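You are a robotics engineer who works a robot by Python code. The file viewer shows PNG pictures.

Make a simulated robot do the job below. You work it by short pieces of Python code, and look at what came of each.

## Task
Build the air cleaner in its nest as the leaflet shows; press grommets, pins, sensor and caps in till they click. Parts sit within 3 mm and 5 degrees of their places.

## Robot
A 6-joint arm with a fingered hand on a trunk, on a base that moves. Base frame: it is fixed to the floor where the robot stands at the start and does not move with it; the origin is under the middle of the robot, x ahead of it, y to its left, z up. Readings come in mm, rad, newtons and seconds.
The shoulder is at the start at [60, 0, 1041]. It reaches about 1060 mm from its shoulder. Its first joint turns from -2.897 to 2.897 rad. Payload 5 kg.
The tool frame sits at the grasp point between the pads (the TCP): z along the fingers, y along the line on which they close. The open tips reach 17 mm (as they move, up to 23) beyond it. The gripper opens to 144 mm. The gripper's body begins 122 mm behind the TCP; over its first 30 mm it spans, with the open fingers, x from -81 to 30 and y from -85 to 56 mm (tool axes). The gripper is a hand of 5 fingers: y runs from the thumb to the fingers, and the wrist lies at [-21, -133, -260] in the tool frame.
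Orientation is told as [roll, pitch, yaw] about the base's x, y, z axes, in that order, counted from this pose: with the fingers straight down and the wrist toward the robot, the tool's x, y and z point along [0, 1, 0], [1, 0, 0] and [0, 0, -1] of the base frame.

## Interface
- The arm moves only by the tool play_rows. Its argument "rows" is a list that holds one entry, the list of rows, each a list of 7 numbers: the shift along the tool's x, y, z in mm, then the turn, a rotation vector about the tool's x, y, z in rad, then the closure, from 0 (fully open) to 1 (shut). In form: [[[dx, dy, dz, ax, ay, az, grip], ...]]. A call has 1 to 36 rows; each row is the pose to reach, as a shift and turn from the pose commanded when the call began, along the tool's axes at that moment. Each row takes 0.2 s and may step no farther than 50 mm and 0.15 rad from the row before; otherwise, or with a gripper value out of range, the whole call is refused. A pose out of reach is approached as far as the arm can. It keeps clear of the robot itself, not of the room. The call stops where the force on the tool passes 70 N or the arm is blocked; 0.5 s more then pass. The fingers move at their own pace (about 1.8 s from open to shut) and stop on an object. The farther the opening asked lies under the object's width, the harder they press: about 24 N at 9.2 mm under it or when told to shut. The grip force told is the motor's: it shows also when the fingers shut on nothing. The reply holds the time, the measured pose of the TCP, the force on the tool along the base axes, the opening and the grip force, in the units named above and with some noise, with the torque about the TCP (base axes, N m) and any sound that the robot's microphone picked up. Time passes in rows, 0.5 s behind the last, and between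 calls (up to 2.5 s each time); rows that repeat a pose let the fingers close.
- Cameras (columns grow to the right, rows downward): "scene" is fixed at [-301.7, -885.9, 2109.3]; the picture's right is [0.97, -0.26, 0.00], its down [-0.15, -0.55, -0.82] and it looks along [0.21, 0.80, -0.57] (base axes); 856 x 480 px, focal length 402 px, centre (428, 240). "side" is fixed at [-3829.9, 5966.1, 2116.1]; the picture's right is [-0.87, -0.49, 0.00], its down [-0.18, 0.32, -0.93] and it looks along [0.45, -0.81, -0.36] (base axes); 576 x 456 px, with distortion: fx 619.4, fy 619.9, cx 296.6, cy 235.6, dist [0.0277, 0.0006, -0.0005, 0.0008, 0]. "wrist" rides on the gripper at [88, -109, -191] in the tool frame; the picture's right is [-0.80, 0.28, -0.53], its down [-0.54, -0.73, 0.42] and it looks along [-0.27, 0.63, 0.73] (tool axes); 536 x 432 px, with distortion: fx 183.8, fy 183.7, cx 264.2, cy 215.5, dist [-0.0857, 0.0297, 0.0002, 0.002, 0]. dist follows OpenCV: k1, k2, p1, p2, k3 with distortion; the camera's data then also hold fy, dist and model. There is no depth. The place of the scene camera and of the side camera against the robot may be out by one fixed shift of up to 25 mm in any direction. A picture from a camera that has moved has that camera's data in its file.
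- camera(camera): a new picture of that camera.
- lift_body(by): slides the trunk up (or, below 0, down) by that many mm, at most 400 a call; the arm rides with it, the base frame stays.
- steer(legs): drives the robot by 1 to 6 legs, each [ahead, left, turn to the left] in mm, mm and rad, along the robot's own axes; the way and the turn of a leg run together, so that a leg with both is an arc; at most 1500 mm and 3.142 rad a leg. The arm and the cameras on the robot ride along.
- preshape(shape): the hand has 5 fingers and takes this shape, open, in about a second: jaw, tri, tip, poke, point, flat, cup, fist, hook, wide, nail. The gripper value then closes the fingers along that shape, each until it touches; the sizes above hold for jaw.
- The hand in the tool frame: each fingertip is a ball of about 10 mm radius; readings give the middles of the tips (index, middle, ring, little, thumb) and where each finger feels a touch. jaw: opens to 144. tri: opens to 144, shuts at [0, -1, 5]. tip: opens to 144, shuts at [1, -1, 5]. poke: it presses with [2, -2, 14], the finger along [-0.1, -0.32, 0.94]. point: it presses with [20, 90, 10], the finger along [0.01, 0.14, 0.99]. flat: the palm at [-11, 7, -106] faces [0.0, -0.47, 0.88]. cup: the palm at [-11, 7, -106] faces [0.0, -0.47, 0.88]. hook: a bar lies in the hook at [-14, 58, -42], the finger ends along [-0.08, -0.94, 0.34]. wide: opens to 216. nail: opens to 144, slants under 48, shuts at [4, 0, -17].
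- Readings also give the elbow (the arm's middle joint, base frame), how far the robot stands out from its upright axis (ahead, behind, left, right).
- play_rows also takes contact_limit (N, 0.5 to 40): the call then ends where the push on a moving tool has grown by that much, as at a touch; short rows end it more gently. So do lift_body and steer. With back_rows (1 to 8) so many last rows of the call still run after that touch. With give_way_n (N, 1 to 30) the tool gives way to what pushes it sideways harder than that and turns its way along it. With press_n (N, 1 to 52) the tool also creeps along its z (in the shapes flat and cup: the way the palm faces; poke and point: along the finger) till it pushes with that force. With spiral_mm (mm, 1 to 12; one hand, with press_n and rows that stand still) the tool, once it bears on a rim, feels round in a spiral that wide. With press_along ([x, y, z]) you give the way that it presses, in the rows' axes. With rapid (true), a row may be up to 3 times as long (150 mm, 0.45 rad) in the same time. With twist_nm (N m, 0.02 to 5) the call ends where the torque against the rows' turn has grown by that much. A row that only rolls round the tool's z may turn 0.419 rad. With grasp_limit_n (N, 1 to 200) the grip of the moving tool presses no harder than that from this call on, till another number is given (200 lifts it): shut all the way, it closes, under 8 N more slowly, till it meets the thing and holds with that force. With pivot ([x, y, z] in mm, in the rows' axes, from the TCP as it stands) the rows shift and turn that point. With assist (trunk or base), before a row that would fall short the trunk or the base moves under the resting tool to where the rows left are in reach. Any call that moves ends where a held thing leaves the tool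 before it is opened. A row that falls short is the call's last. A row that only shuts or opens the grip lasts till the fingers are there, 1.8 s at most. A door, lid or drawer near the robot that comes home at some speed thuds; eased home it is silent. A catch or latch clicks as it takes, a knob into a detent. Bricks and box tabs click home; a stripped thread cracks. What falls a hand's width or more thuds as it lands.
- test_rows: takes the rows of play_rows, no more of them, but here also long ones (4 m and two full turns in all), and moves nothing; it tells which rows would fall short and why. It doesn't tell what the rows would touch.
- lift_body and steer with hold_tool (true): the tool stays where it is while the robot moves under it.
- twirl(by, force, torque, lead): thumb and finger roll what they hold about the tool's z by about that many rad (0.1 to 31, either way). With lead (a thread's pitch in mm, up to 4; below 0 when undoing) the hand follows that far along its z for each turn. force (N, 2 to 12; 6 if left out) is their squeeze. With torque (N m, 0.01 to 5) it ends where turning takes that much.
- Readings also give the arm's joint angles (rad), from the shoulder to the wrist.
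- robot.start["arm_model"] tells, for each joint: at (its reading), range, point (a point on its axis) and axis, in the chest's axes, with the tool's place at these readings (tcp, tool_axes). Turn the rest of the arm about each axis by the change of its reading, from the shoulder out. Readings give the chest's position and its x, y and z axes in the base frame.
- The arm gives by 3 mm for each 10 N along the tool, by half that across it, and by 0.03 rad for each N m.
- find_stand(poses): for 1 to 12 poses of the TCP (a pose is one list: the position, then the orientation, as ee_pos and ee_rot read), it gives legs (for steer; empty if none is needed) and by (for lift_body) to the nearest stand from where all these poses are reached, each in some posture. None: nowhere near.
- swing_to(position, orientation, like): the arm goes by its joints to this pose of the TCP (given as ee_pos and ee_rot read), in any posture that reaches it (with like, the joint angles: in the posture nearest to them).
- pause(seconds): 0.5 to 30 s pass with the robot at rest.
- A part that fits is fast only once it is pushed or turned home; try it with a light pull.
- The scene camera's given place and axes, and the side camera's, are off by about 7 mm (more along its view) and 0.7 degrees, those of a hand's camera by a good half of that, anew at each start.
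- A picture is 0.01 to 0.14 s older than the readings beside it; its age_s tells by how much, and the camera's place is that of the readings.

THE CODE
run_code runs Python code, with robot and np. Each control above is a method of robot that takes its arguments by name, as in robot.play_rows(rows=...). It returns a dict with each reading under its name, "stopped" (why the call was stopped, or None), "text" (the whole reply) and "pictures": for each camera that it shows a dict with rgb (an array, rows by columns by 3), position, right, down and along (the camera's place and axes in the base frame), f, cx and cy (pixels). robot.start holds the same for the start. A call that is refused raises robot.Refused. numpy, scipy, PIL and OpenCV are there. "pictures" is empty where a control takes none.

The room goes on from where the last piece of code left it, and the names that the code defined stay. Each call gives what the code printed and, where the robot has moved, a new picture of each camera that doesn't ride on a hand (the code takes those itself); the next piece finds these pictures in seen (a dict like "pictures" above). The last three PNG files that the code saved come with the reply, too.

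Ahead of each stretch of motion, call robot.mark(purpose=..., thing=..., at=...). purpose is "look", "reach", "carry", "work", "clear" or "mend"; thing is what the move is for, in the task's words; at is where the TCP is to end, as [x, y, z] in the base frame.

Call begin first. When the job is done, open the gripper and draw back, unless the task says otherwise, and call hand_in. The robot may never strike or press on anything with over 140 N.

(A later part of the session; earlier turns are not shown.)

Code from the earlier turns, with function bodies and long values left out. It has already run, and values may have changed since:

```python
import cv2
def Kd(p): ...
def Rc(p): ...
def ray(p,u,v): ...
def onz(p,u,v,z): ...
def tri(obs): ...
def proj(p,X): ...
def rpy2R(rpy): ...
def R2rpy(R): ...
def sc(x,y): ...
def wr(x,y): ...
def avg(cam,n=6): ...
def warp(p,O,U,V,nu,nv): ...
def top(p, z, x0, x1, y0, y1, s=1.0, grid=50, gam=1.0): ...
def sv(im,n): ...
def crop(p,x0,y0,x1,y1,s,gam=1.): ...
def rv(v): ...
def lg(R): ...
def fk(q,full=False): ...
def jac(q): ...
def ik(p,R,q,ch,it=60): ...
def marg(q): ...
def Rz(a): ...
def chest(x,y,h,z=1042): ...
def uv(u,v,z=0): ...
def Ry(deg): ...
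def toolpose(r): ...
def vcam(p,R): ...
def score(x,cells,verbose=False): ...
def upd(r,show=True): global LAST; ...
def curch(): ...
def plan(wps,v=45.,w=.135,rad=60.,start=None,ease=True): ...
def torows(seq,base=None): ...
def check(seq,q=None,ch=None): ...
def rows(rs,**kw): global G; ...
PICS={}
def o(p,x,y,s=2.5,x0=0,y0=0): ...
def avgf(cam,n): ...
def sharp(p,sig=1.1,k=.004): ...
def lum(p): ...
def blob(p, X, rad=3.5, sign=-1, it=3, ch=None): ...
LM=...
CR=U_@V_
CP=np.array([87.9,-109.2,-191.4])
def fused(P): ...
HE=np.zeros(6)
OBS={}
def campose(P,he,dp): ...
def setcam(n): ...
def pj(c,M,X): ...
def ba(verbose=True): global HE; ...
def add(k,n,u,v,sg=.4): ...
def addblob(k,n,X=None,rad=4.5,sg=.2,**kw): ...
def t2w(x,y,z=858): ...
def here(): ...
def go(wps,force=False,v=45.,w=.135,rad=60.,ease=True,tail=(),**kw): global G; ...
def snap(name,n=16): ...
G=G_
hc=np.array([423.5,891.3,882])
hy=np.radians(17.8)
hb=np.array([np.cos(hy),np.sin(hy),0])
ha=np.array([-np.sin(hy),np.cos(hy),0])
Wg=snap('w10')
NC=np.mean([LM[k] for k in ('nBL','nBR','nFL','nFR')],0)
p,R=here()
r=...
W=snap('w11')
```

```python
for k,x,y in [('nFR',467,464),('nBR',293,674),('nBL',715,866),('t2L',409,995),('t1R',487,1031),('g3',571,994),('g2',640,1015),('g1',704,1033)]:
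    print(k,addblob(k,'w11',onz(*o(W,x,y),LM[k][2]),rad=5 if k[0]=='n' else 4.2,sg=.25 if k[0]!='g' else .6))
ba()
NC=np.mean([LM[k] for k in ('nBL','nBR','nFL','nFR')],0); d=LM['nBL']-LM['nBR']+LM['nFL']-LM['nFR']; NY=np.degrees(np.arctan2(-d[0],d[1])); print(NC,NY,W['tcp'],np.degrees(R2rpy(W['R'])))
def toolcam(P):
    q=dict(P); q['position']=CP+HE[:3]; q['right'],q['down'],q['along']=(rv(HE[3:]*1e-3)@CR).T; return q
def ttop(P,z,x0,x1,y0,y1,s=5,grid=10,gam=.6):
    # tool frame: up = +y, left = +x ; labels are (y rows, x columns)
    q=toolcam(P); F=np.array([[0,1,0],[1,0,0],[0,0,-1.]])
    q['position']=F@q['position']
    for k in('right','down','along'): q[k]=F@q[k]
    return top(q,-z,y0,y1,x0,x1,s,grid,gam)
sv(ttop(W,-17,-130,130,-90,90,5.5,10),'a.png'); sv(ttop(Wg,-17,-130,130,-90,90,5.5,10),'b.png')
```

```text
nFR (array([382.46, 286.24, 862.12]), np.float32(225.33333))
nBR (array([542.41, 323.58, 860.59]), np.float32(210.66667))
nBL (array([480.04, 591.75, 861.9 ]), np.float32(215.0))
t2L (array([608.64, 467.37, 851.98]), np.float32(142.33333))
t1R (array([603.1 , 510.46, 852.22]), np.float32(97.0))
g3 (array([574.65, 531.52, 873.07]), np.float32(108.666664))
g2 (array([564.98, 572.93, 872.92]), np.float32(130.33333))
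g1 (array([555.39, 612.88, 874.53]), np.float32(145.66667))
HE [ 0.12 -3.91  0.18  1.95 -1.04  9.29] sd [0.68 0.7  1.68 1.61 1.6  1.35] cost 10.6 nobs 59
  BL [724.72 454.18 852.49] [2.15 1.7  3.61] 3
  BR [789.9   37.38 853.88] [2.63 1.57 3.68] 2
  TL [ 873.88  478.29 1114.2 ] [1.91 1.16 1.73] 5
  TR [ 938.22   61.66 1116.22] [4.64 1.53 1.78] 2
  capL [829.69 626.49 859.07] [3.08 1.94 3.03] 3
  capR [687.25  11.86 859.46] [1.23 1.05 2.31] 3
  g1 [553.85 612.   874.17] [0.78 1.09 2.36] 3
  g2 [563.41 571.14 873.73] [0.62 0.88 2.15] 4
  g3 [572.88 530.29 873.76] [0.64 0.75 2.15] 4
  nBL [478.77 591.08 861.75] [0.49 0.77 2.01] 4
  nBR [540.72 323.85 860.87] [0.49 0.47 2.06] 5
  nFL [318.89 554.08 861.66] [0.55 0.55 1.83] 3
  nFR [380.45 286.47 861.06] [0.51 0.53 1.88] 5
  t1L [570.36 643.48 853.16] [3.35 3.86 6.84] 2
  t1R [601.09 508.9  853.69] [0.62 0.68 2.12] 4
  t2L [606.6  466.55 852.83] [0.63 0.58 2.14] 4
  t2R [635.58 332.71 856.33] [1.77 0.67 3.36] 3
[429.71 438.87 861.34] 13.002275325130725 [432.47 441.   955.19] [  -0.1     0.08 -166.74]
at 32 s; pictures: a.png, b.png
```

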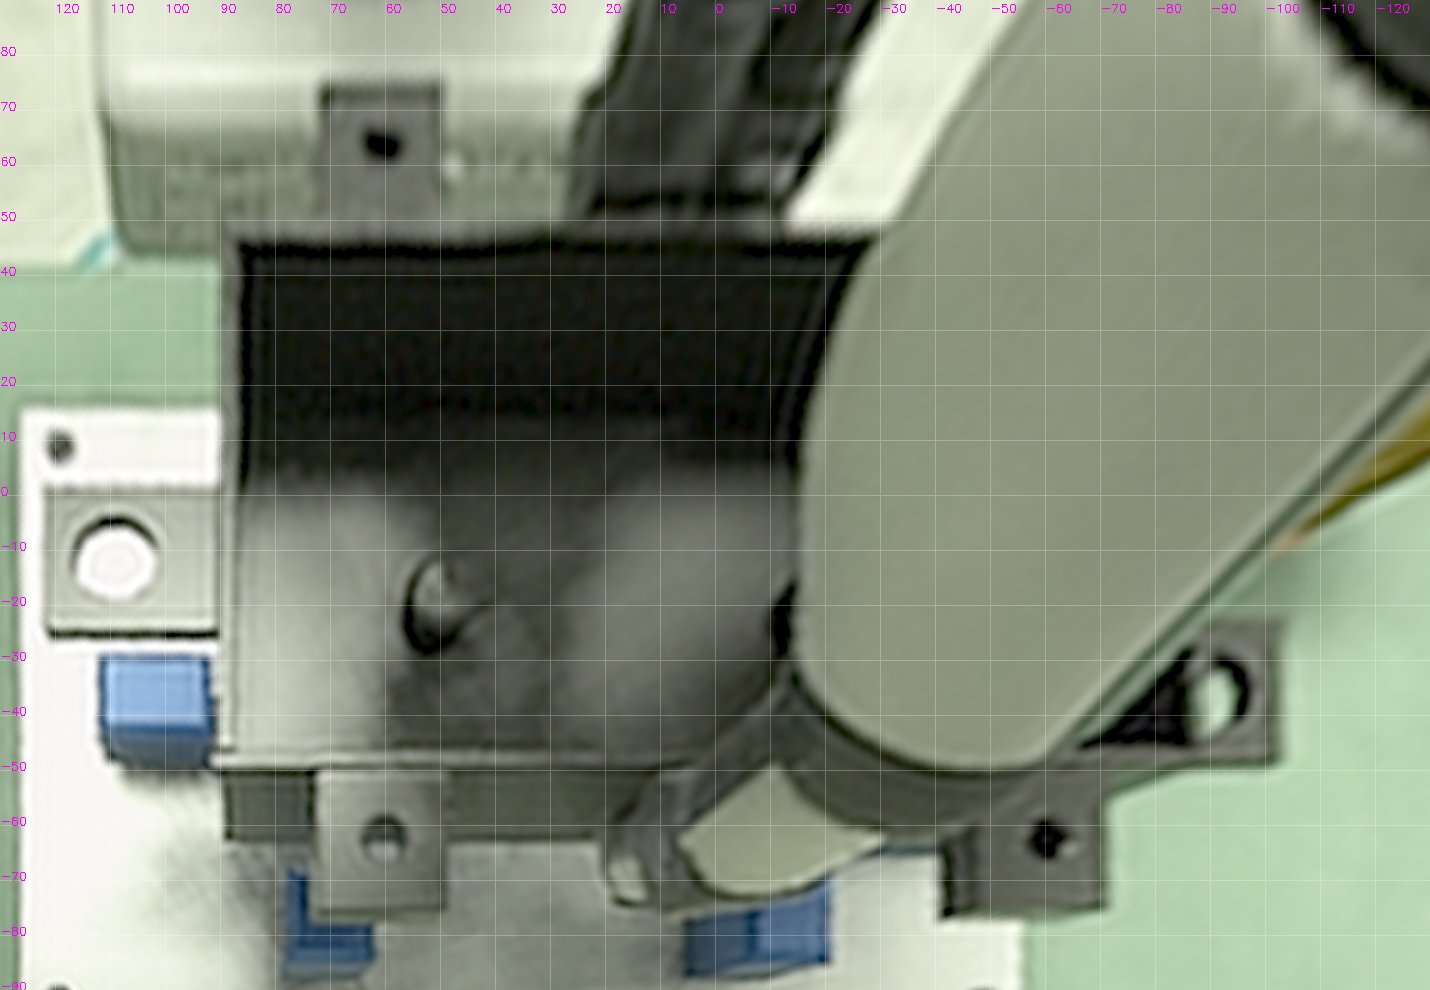

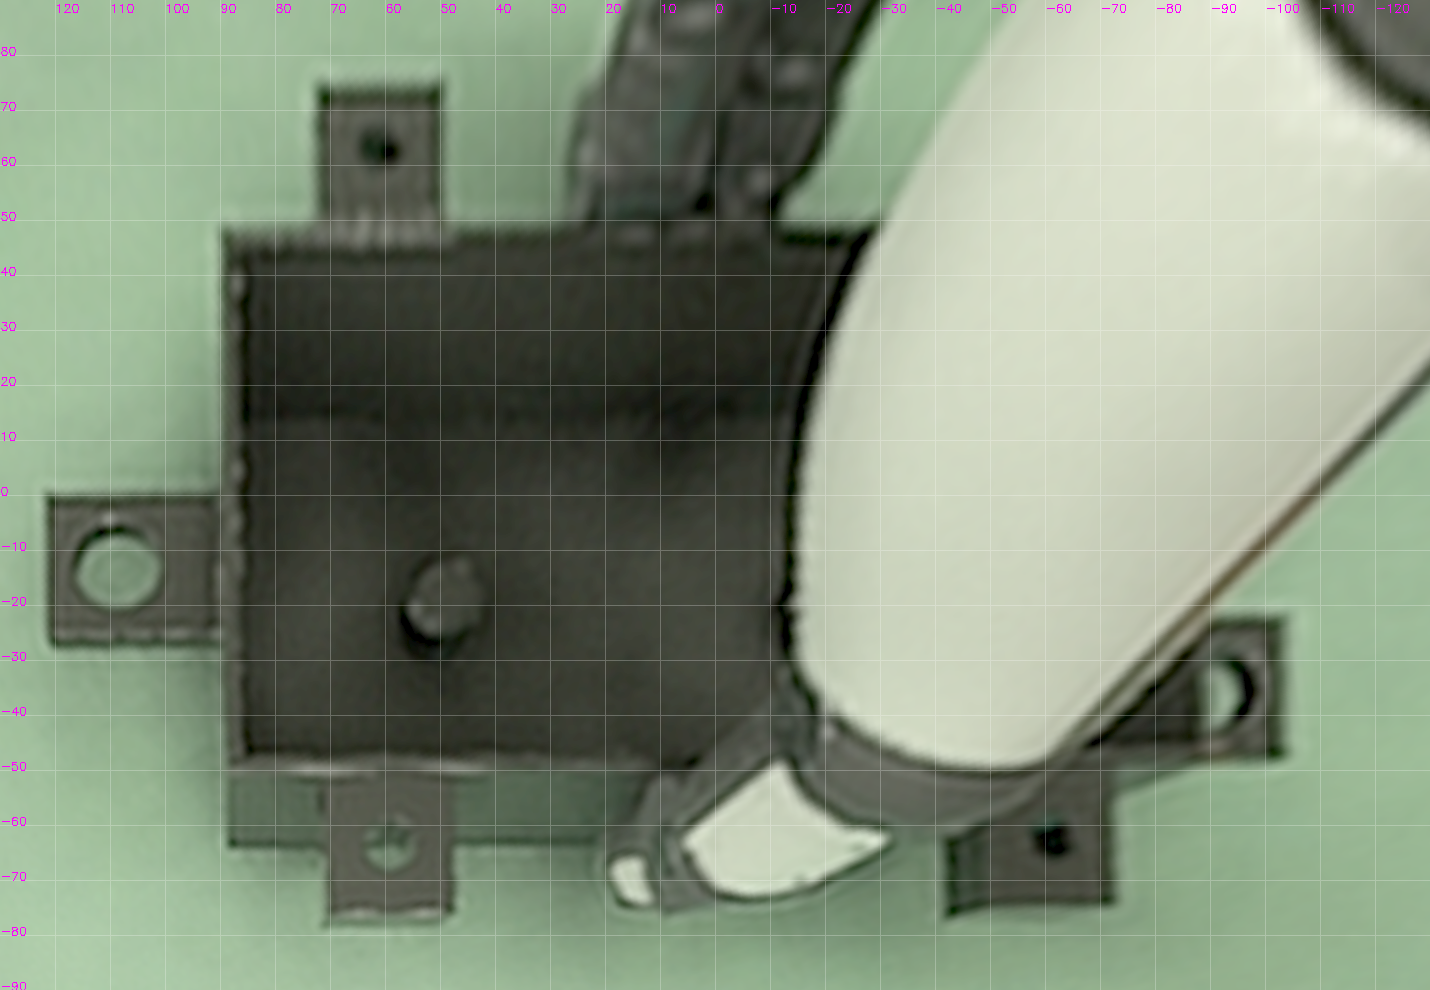

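```python
NU=np.array([np.cos(np.radians(NY)),np.sin(np.radians(NY)),0]); NV=np.array([-NU[1],NU[0],0]); Z=np.array([0,0,1.])
def nest(u,v,z): return np.r_[(NC+u*NU+v*NV)[:2],z]
r=go([(nest(.2,.3,933),Ry(NY-180))],v=14)
W=snap('w12')
for k in ('nFR','nBR','nBL'): addblob(k,'w12',rad=5,sg=.25)
ba(False); print(W['tcp'],np.degrees(R2rpy(W['R'])),nest(.2,.3,933))
sv(crop(W,80,140,360,400,4,.7),'a.png')
```

```text
rows 4 maxerr 0.0001 minsv 0.29 minmarg 0.45 maxdq 0.04 qend [-0.09  0.24  0.    1.7  -0.8   2.33  2.38]
t 33.4 p [429.8 439.6 932.5] rpy [   0.06    0.11 -166.62] F [-0.6, -0.2, -1.8] w 93.4 gf 24.4 stop None | touch: [[11.7, 49.9, 6.4], [-13.6, 50.5, 6.4], -, -, [0.0, -50.4, 4.0]] / joints allow a turn about the tool's z of: [0.698, -2.793]
HE [ 0.11 -4.01  0.22  1.99 -1.21  9.23] sd [0.62 0.66 1.67 1.57 1.55 1.35] cost 11.1 nobs 62
[429.49 439.51 932.78] [  -0.05    0.12 -166.61] [429.83 439.21 933.  ]
at 33 s; pictures: scene, side, a.png
```

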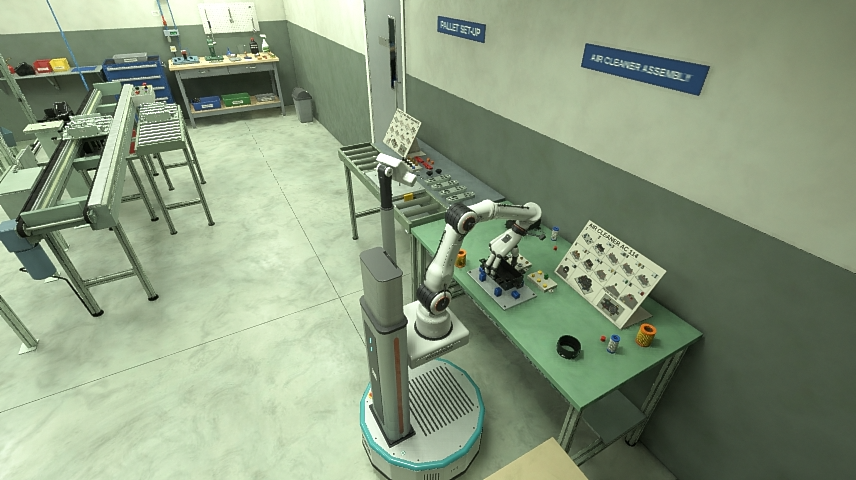

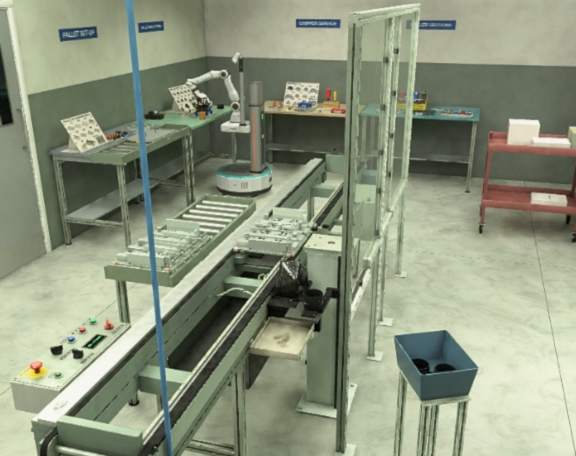

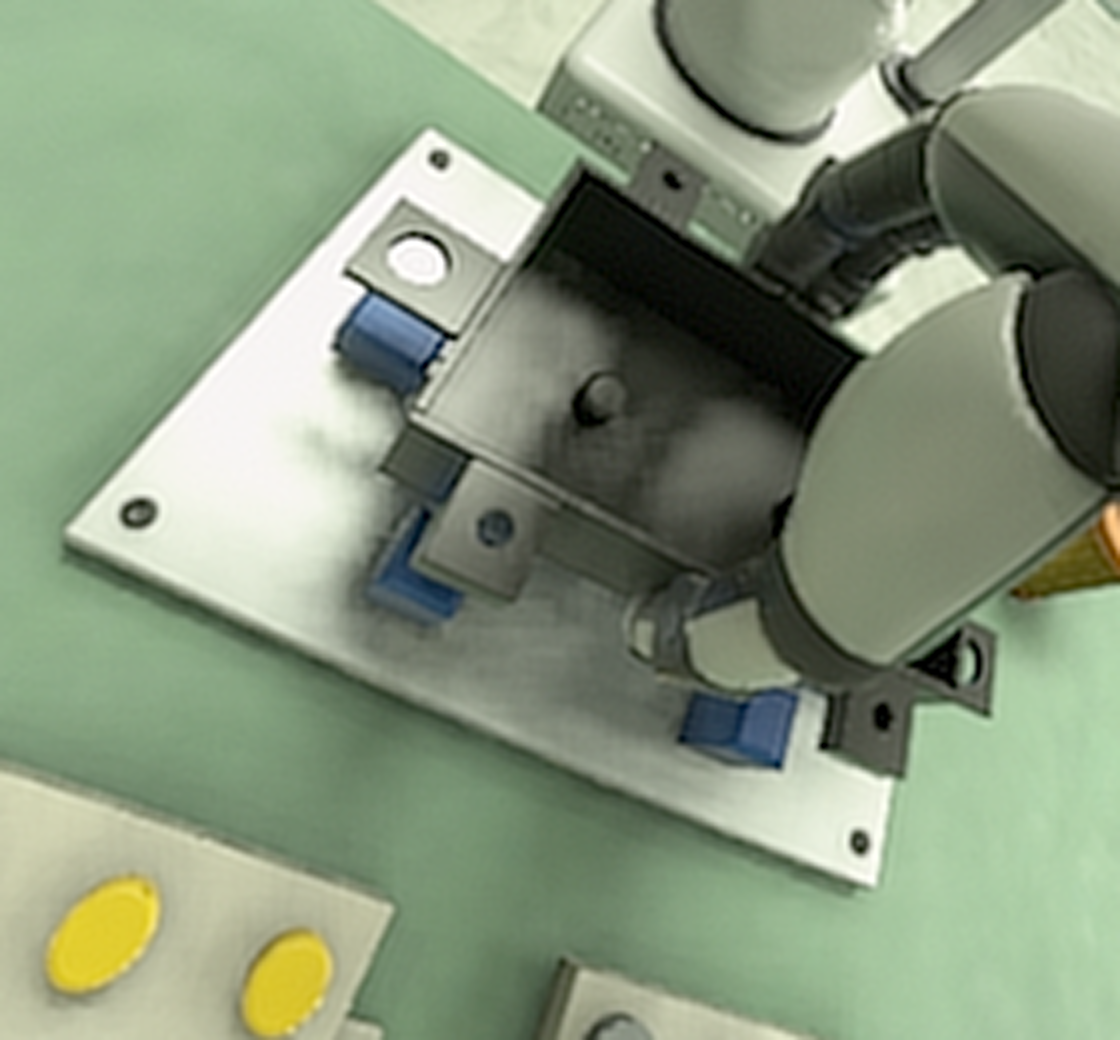

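```python
def down(dist,step=5,dxy=(0,0),drot=(0,0,0),g=None,nfix=1,**kw):
    # straight down in the base frame, with a small correction (base frame) in the first rows
    p,R=here(); n=max(1,int(np.ceil(abs(dist)/step))); g=G if g is None else g
    rs=[]
    for i in range(1,n+1):
        k=min(1,i/nfix); rs.append([*(R.T@np.array([dxy[0]*k,dxy[1]*k,-dist*i/n])),*(R.T@np.array(drot)*k),g])
    return rows(rs,**kw)
r=down(47,5,dxy=(.3,-.3),drot=(0,0,np.radians(-.4)),contact_limit=8)
print(r['ft_torque'])
W=snap('w13')
for k in ('nFR','nBR','nBL'): print(addblob(k,'w13',rad=5,sg=.25))
sv(crop(W,80,140,360,400,4,.7),'a.png')
```

```text
t 36.0 p [429.4 437.9 892.1] rpy [  -0.11   -0.06 -167.13] F [0.3, 0.0, 1.1] w 93.4 gf 23.5 stop stopped in row 10: the force on the tool changed by as much as was asked; the commanded pose now lies on the row's line, as far along as the tool got | touch: [[11.4, 50.1, 6.5], [-12.8, 50.5, 6.0], -, -, [0.1, -50.2, 4.0]] / joints allow a turn about the tool's z of: [0.698, -2.967] / stopped in row 10: the force on the tool changed by as much as was asked; the commanded pose now lies on the row's line, as far along as the tool got
[-0.07, 0.09, -0.01]
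(array([380.18, 285.6 , 861.3 ]), np.float32(211.0))
(array([540.08, 322.75, 860.89]), np.float32(210.0))
(array([478.35, 589.76, 861.52]), np.float32(232.33334))
at 36 s; pictures: scene, side, a.png
```

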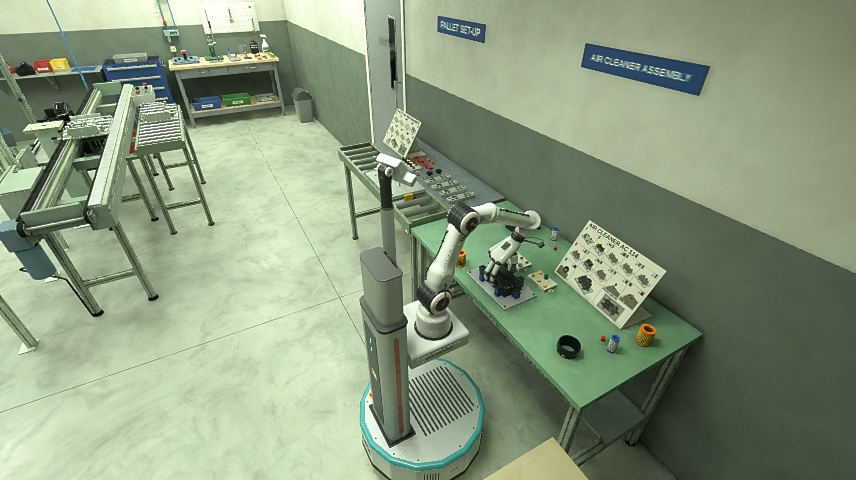

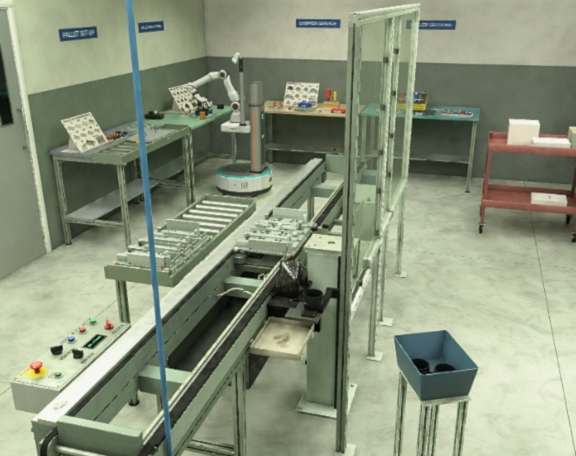

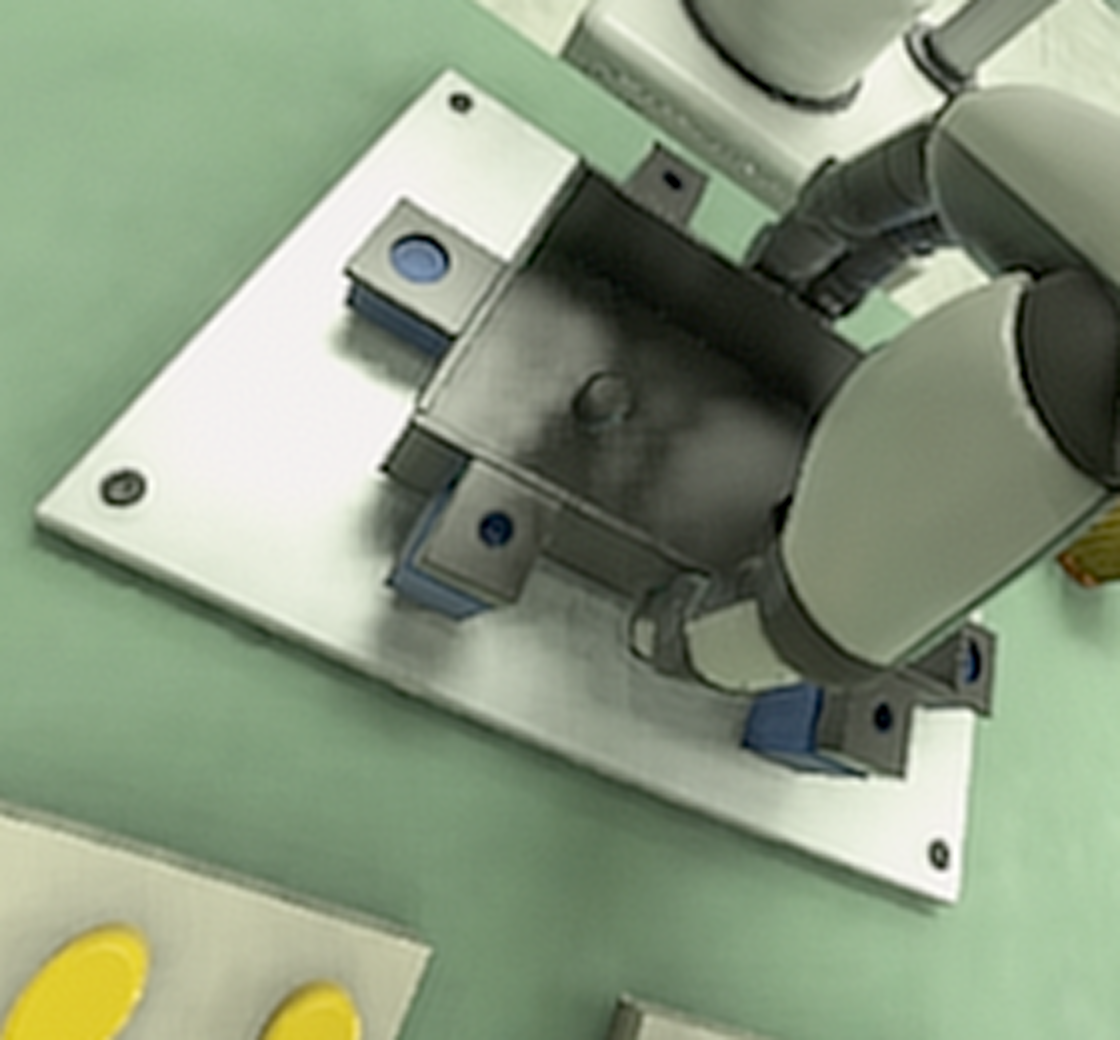

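```python
ba(False)
def zoom(P,X,half=14,s=12,gam=1.):
    u=proj(P,X)[0]; M=np.array([[1/s,0,u[0]-half],[0,1/s,u[1]-half]])
    im=cv2.warpAffine(P['rgb'],M,(2*half*s,2*half*s),flags=cv2.INTER_CUBIC|cv2.WARP_INVERSE_MAP)
    return im if gam==1 else (255*(im/255.)**gam).astype(np.uint8)
def vview(P,X,half=20,s=10,gam=1.):
    # upright view of the surroundings of X, square to the line of sight, s px per mm
    X=np.array(X,float); d=X-P['position']; d/=np.linalg.norm(d); rt=np.cross(d,Z); rt/=np.linalg.norm(rt); dn=np.cross(d,rt)
    im=warp(P,X-half*rt-half*dn,rt/s,dn/s,int(2*half*s),int(2*half*s))
    if gam!=1: im=(255*(im/255.)**gam).astype(np.uint8)
    im=np.ascontiguousarray(im); cv2.putText(im,'%.0f deg'%np.degrees(np.arccos(-d[2])),(3,14),0,.5,(255,0,255),1); return im
LM['s3']=LM['g3']+42*NU; LM['s2']=LM['g2']+42*NU; LM['s1']=LM['g1']+42*NU
LM['p1']=onz(PICS['w11'],379/2.5,938/2.5,878);LM['p2']=onz(PICS['w11'],278/2.5,910/2.5,878);LM['p3']=onz(PICS['w11'],158/2.5,878/2.5,878)
print(LM['p1'],LM['p2'],LM['p3'])
sv(np.vstack([np.hstack([vview(PICS[n],LM[k],19) for n in ns]) for k,ns in [('g3',('w2','w6','w11','w13')),('s3',('w2','w6','w5','w0')),('p1',('w2','w6','w11','w7'))]]),'a.png')
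```

```text
HE [-0.1  -4.18  0.28  1.86 -1.03  9.22] sd [0.6  0.63 1.67 1.54 1.52 1.35] cost 12.3 nobs 65
[594.69 435.28 878.  ] [604.52 395.58 878.  ] [613.81 354.99 878.  ]
at 36 s; pictures: a.png
```

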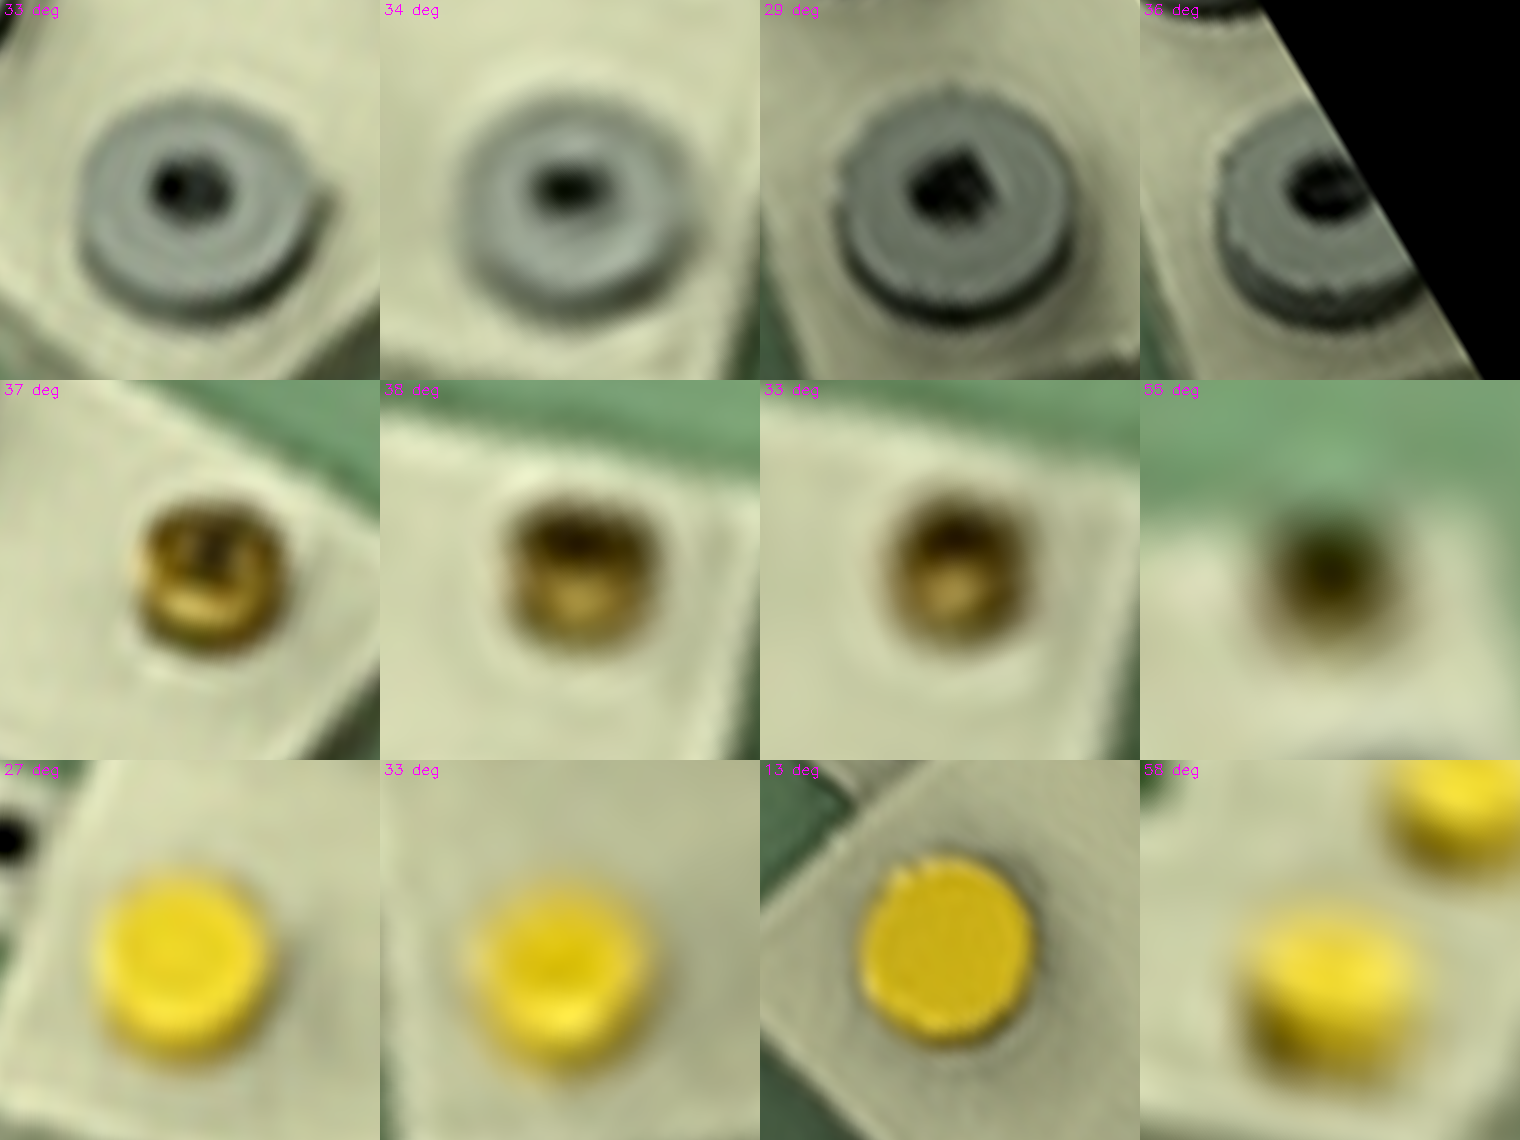

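```python
robot.mark(purpose='clear',thing='housing',at=[430,439,950])
r=rows([[0,0,0,0,0,0,.2],[0,0,-15,0,0,0,.2],[0,0,-42,0,0,0,.2],[0,0,-62,0,0,0,.2]])
W=snap('w14')
for k in ('nFR','nBR','nBL','t2L','t1R'): print(k,addblob(k,'w14',rad=5 if k[0]=='n' else 4.2,sg=.25))
ba(False)
def ntop(P,z,u0,u1,v0,v1,s=5,grid=10,gam=.7):
    # nest frame: up = +u, left = +v
    q=dict(P); F=np.array([NU,NV,Z]); q['position']=F@(P['position']-np.r_[NC[:2],0])
    for k in('right','down','along'): q[k]=F@P[k]
    return top(q,z,u0,u1,v0,v1,s,grid,gam)
sv(ntop(W,909,-90,90,-135,135,5.5),'a.png')
robot.mark(purpose='reach',thing='grommet',at=[573,530,883])
r=upd(robot.preshape(shape='tip')); G=0.; print(r['fingertips'])
```

```text
t 38.3 p [429.1 437.6 956.3] rpy [   0.11    0.23 -167.19] F [0.0, 0.7, 0.4] w 114.9 gf 0.1 stop None | joints allow a turn about the tool's z of: [0.698, -2.618]
nFR (array([379.33, 285.44, 861.1 ]), np.float32(222.33333))
nBR (array([540.47, 322.85, 860.79]), np.float32(208.33333))
nBL (array([478.65, 591.23, 861.3 ]), np.float32(217.33334))
t2L (array([606.6 , 466.12, 852.57]), np.float32(144.0))
t1R (array([600.85, 509.93, 853.41]), np.float32(106.16667))
HE [-0.16 -4.3   0.49  1.43 -1.03  9.23] sd [0.58 0.63 1.67 1.51 1.49 1.35] cost 17.6 nobs 70
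t 39.2 p [429.  437.6 956.4] rpy [   0.17    0.23 -167.19] F [0.5, 0.5, 0.2] w 130.6 gf 0.1 stop None | 
[[3.1, 80.3, 3.9], [-13.3, -5.0, -63.9], [-35.4, -10.5, -78.9], [-52.0, -11.2, -88.0], [0.3, -81.9, 3.0]]
at 39 s; pictures: scene, side, a.png
```

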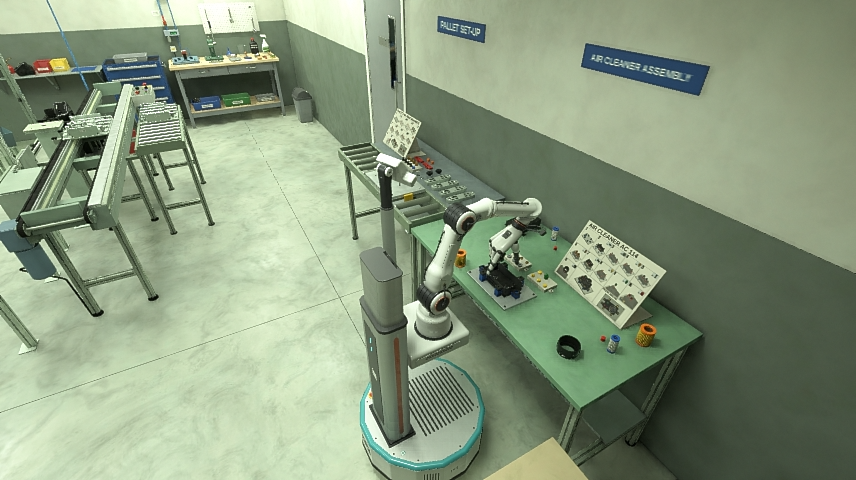

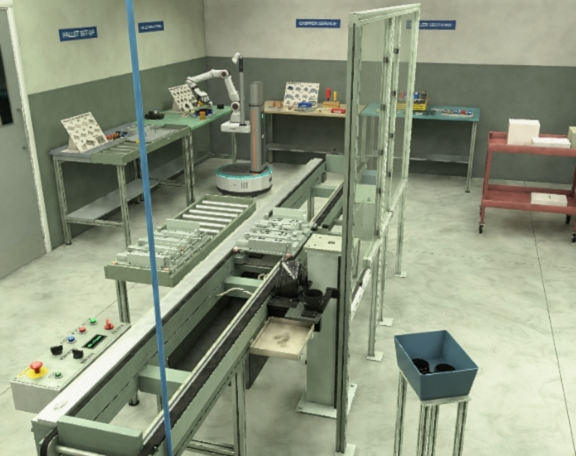

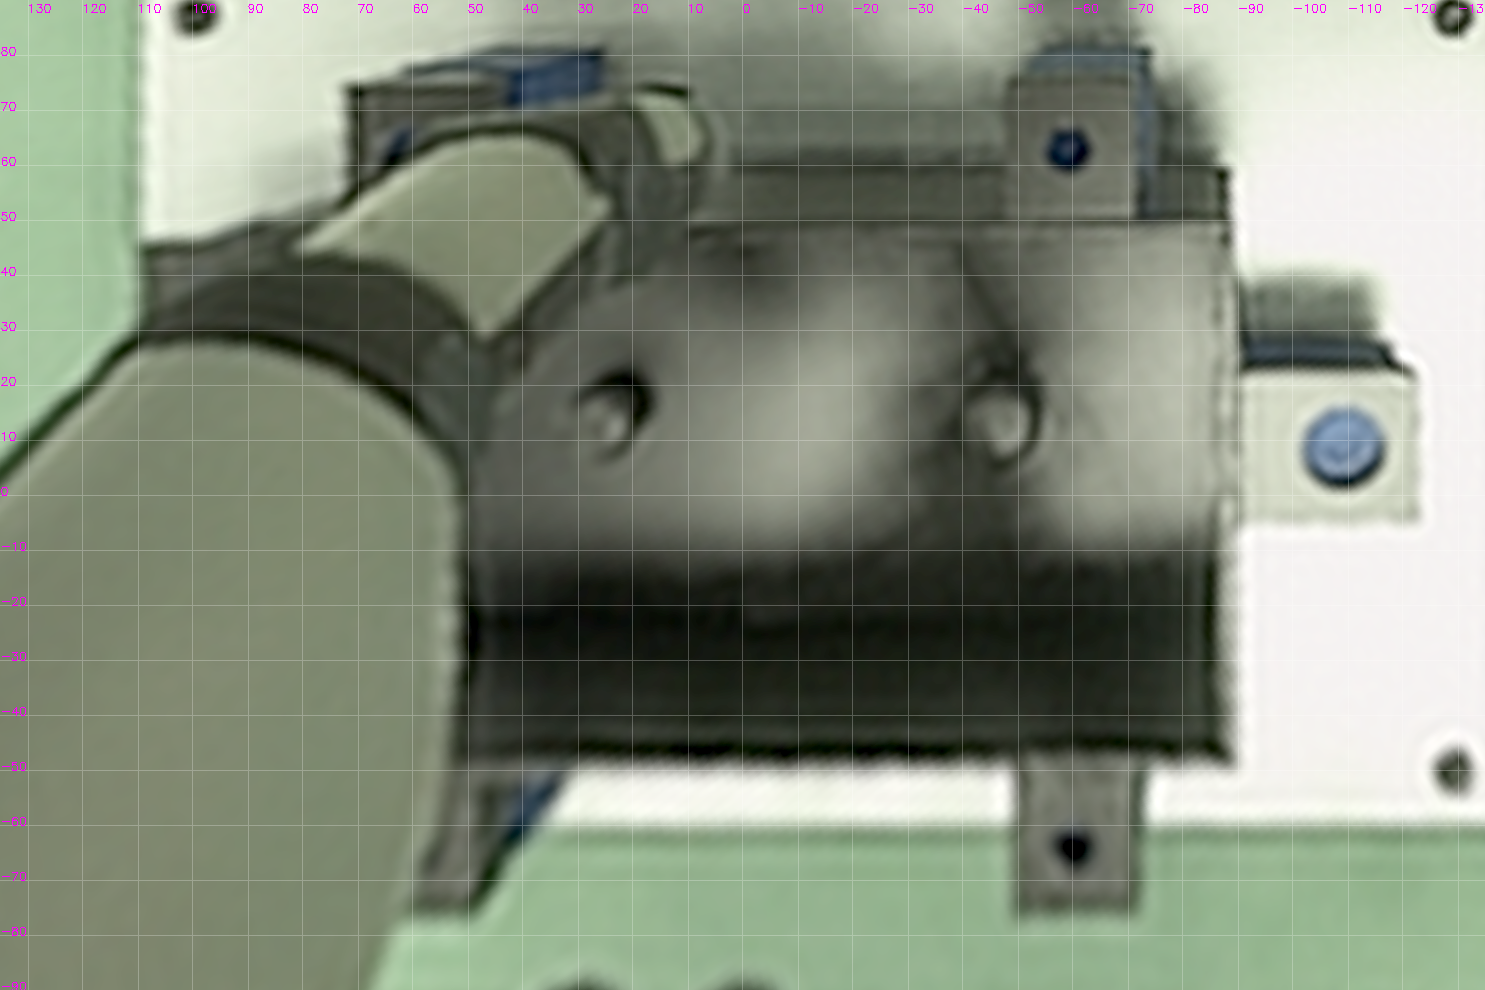

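```python
g3=LM['g3'].copy()
r=go([(np.r_[g3[:2],950],Ry(-135),.7),(np.r_[g3[:2],915],Ry(-130),.78)],rad=25,v=35); print(r['fingertips'])
W=snap('w15'); print(W['tcp']); sv(crop(W,0,0,536,432,2.5,.9),'a.png')
```

```text
rows 8 maxerr 0.0000 minsv 0.10 minmarg 0.05 maxdq 0.18 qend [-0.27  0.68  0.    1.1  -1.29  2.58  1.71]
t 43.3 p [573.8 530.4 911.8] rpy [  -0.23   -0.29 -130.29] F [-0.2, 0.2, -0.5] w 34.6 gf 1.4 stop None | joints allow a turn about the tool's z of: [1.222, -2.443]
[[1.1, 19.2, 4.1], [-11.9, -5.3, -69.3], [-35.2, -10.0, -79.9], [-51.6, -10.3, -89.2], [1.6, -26.8, 3.1]]
[572.95 531.   911.68]
at 43 s; pictures: scene, side, a.png
```

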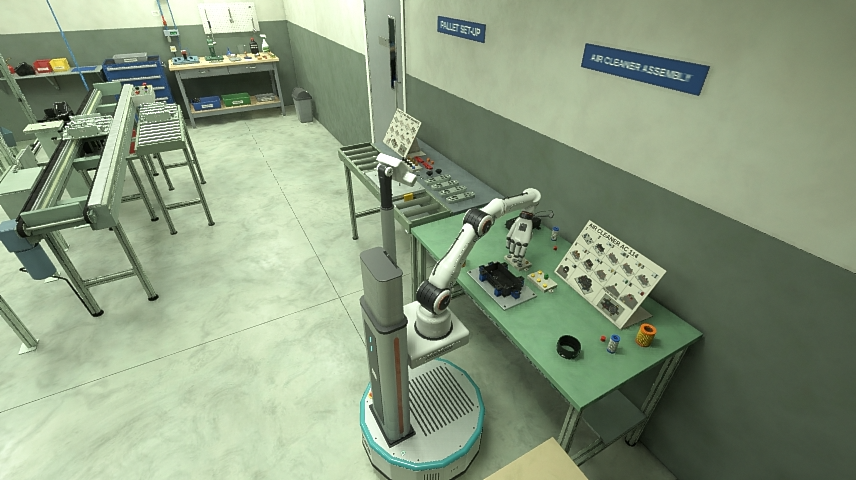

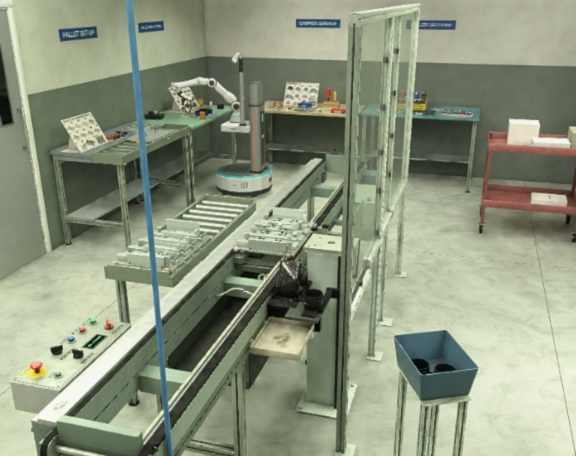

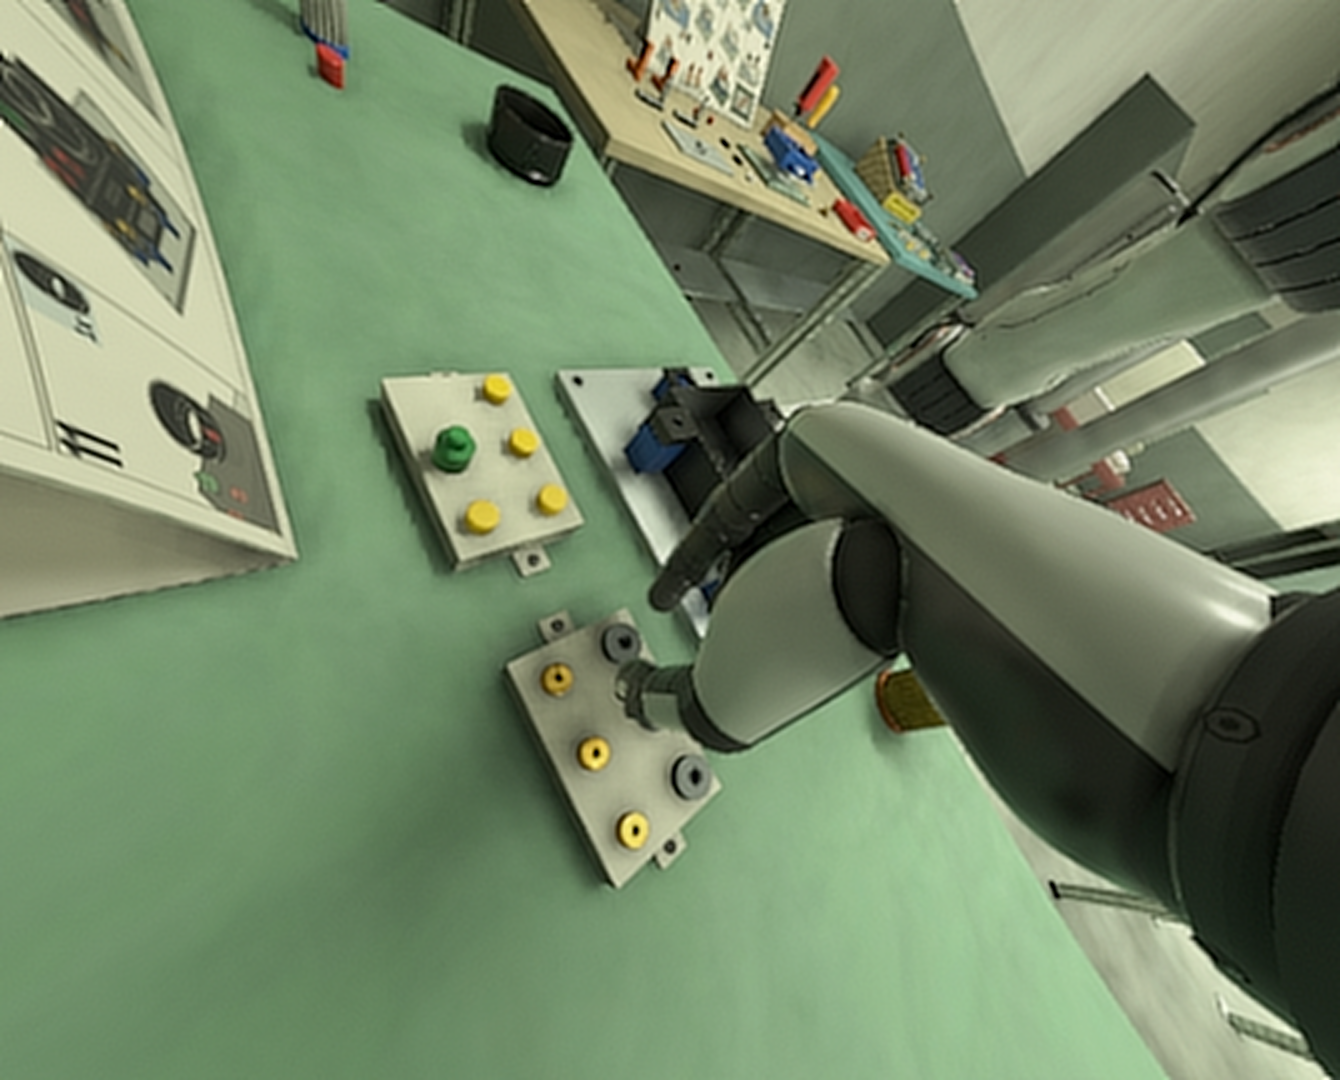

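```python
for k,x,y in [('nBR',578,380),('nFR',709,375),('t2L',533,560),('t1R',557,625),('t1L',670,847),('g3',622,643),('g1',695,777),('s3',558,677),('s2',597,752),('s1',636,830)]:
    print(k,addblob(k,'w15',onz(*o(W,x,y),LM[k][2]),rad={'n':5,'t':4.2,'g':4.2,'s':2.8}[k[0]],sg=.25 if k[0] in 'nt' else .35),LM[k])
def tips(P,x0=215,y0=200,x1=315,y1=320,s=9,gam=.8):
    im=crop(P,x0,y0,x1,y1,s,gam); T=toolcam(P)
    for t in [P['state']['fingertips'][i] for i in (0,4)]:
        u=proj(T,t)[0]; cv2.circle(im,(int((u[0]+.5-x0)*s),int((u[1]+.5-y0)*s)),int(s*184*10/np.linalg.norm(np.array(t)-CP)),(255,0,0),1)
    return im
sv(tips(W),'a.png')
yel=[.5,.5,-1]
sv(np.hstack([vview(W,LM[k],20) for k in ('g3','s3','p1')]+[vview(W,onz(*o(W,455,450),880),20)]),'b.png')
```

```text
nBR (array([540.09, 322.86, 860.81]), np.float32(173.0)) [540.52 323.56 860.81]
nFR (array([380.3 , 285.93, 861.16]), np.float32(176.66667)) [380.25 286.32 861.16]
t2L (array([605.9 , 465.58, 852.74]), np.float32(130.33333)) [606.39 466.23 852.74]
t1R (array([601.3 , 508.68, 854.06]), np.float32(90.666664)) [600.76 508.68 854.06]
t1L (array([569.66, 643.05, 853.01]), np.float32(156.66667)) [570.2  643.25 853.01]
g3 (array([572.2 , 529.58, 873.7 ]), np.float32(78.0)) [572.67 530.03 873.7 ]
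g1 (array([553.66, 611.17, 873.99]), np.float32(126.333336)) [553.68 611.77 873.99]
s3 (array([616.68, 539.28, 873.48]), np.float32(119.0)) [613.67 539.58 873.48]
s2 (array([607.14, 580.34, 873.45]), np.float32(177.33333)) [604.2  580.46 873.45]
s1 (array([597.87, 621.42, 873.83]), np.float32(190.0)) [594.66 621.36 873.83]
at 43 s; pictures: a.png, b.png
```

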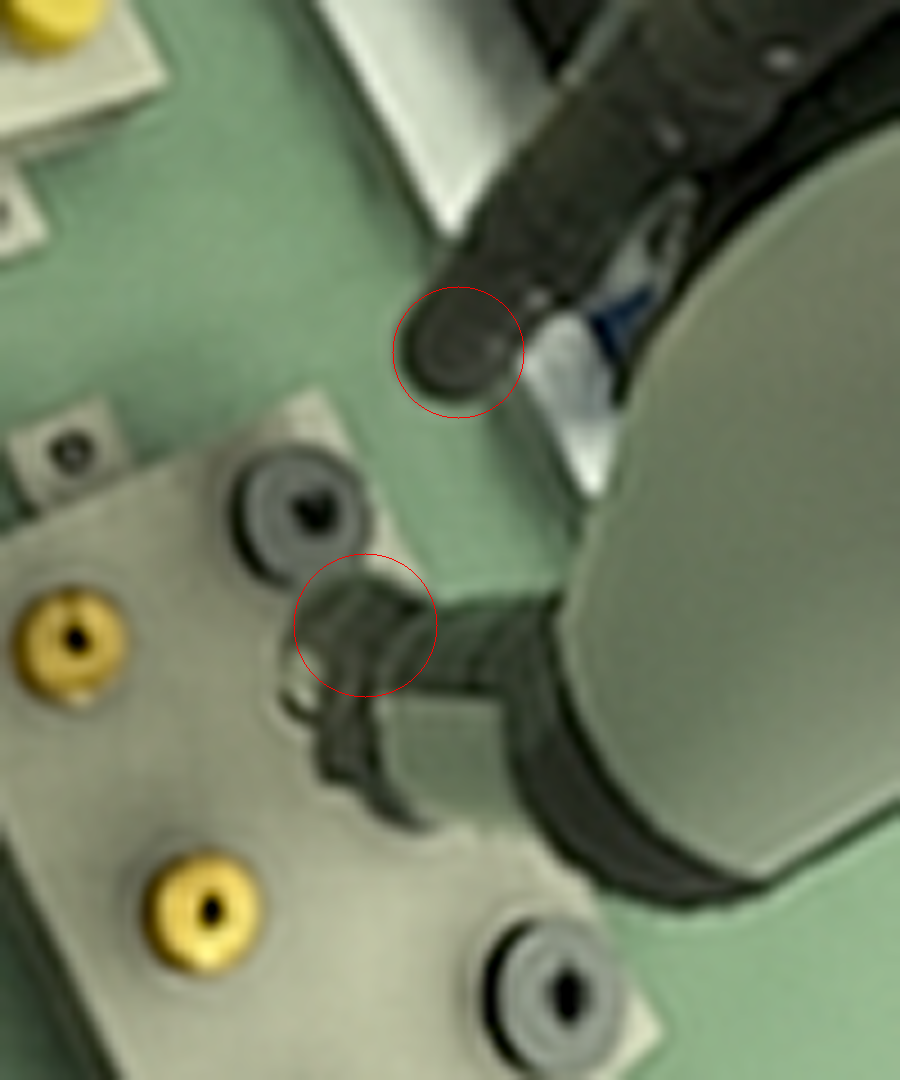

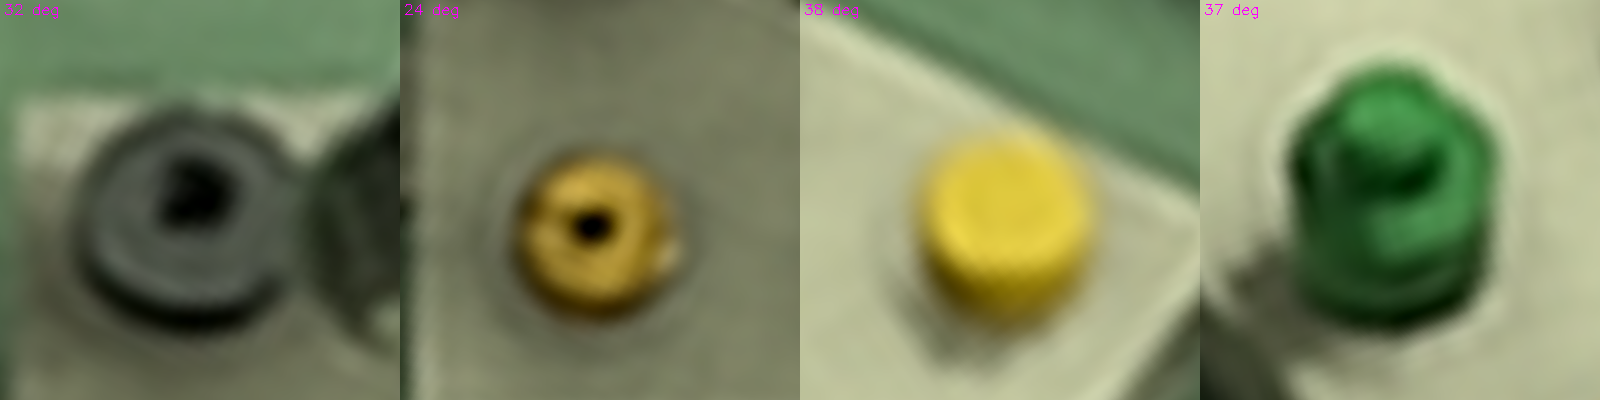

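```python
def vis(n,X,m=8):
    u=proj(PICS[n],X)[0]; return m<u[0]<535-m and m<u[1]<431-m and (np.array(X)-PICS[n]['position'])@PICS[n]['along']>0
for i in '123':
    LM['s'+i]=LM['g'+i]+45*NU+[0,0,0]; LM['S'+i]=LM['s'+i]-[0,0,3.5]
    for n in ('w2','w5','w6','w15'):
        if vis(n,LM['S'+i],12): addblob('S'+i,n,rad=8,sg=.25,ch=[0,0,1])
    OBS.pop(('s'+i,'w15'))
LM['p4']=LM['p1']+45*NU
for i in '1234':
    LM['P'+i]=LM['p'+i]-[0,0,5]
    for n in ('w2','w5','w6','w11','w12','w13','w14','w15'):
        if vis(n,LM['P'+i],28): addblob('P'+i,n,rad=8.5,sg=.25,ch=[.5,.5,-1],sign=1)
ba()
sv(ntop(PICS['w13'],885,-40,40,-140,-80,8),'a.png'); 
sv(np.hstack([ntop(PICS[n],886,-25,25,-135,-85,8) for n in ('w13','w14')]),'a.png')
```

```text
HE [ 0.13 -4.07  0.54  1.33 -2.32  9.36] sd [0.45 0.53 1.64 1.23 1.09 1.3 ] cost 46.4 nobs 115
  out t1R w14 [-0.86 -0.07]
  out S2 w15 [1.31 0.63]
  BL [724.92 453.72 852.28] [2.1  1.67 3.6 ] 3
  BR [789.65  37.1  854.15] [2.6  1.55 3.66] 2
  P1 [594.37 436.   874.98] [0.34 0.35 1.78] 8
  P2 [603.76 394.95 875.47] [0.37 0.34 1.79] 8
  P3 [613.18 354.03 875.34] [0.4  0.36 1.79] 7
  P4 [637.9  446.06 875.02] [0.47 0.43 1.79] 4
  S1 [599.41 621.65 866.77] [0.52 0.65 1.86] 3
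  S2 [607.86 579.96 868.86] [0.59 0.65 1.91] 4
  S3 [617.3  539.4  868.79] [0.45 0.5  1.8 ] 4
  TL [ 874.08  478.   1114.09] [1.84 1.08 1.7 ] 5
  TR [ 938.27   61.4  1116.16] [4.56 1.49 1.77] 2
  capL [829.36 625.68 859.23] [3.01 1.86 2.95] 3
  capR [687.03  11.78 860.01] [1.18 1.   2.22] 3
  g1 [553.67 611.23 874.54] [0.44 0.61 1.83] 4
  g2 [563.27 570.35 874.01] [0.5 0.7 2. ] 4
  g3 [572.59 529.54 874.3 ] [0.39 0.47 1.81] 5
  nBL [478.69 590.24 862.07] [0.34 0.53 1.8 ] 7
  nBR [540.31 323.65 861.81] [0.33 0.35 1.79] 9
  nFL [319.08 553.48 861.55] [0.42 0.44 1.78] 3
  nFR [380.49 286.42 861.83] [0.4  0.4  1.73] 9
  t1L [570.04 642.72 853.97] [0.49 0.67 1.85] 3
  t1R [600.74 508.56 853.85] [0.37 0.44 1.8 ] 6
  t2L [606.06 465.89 853.53] [0.36 0.38 1.79] 6
  t2R [634.86 332.45 857.61] [1.64 0.59 3.13] 3
at 43 s; pictures: a.png
```

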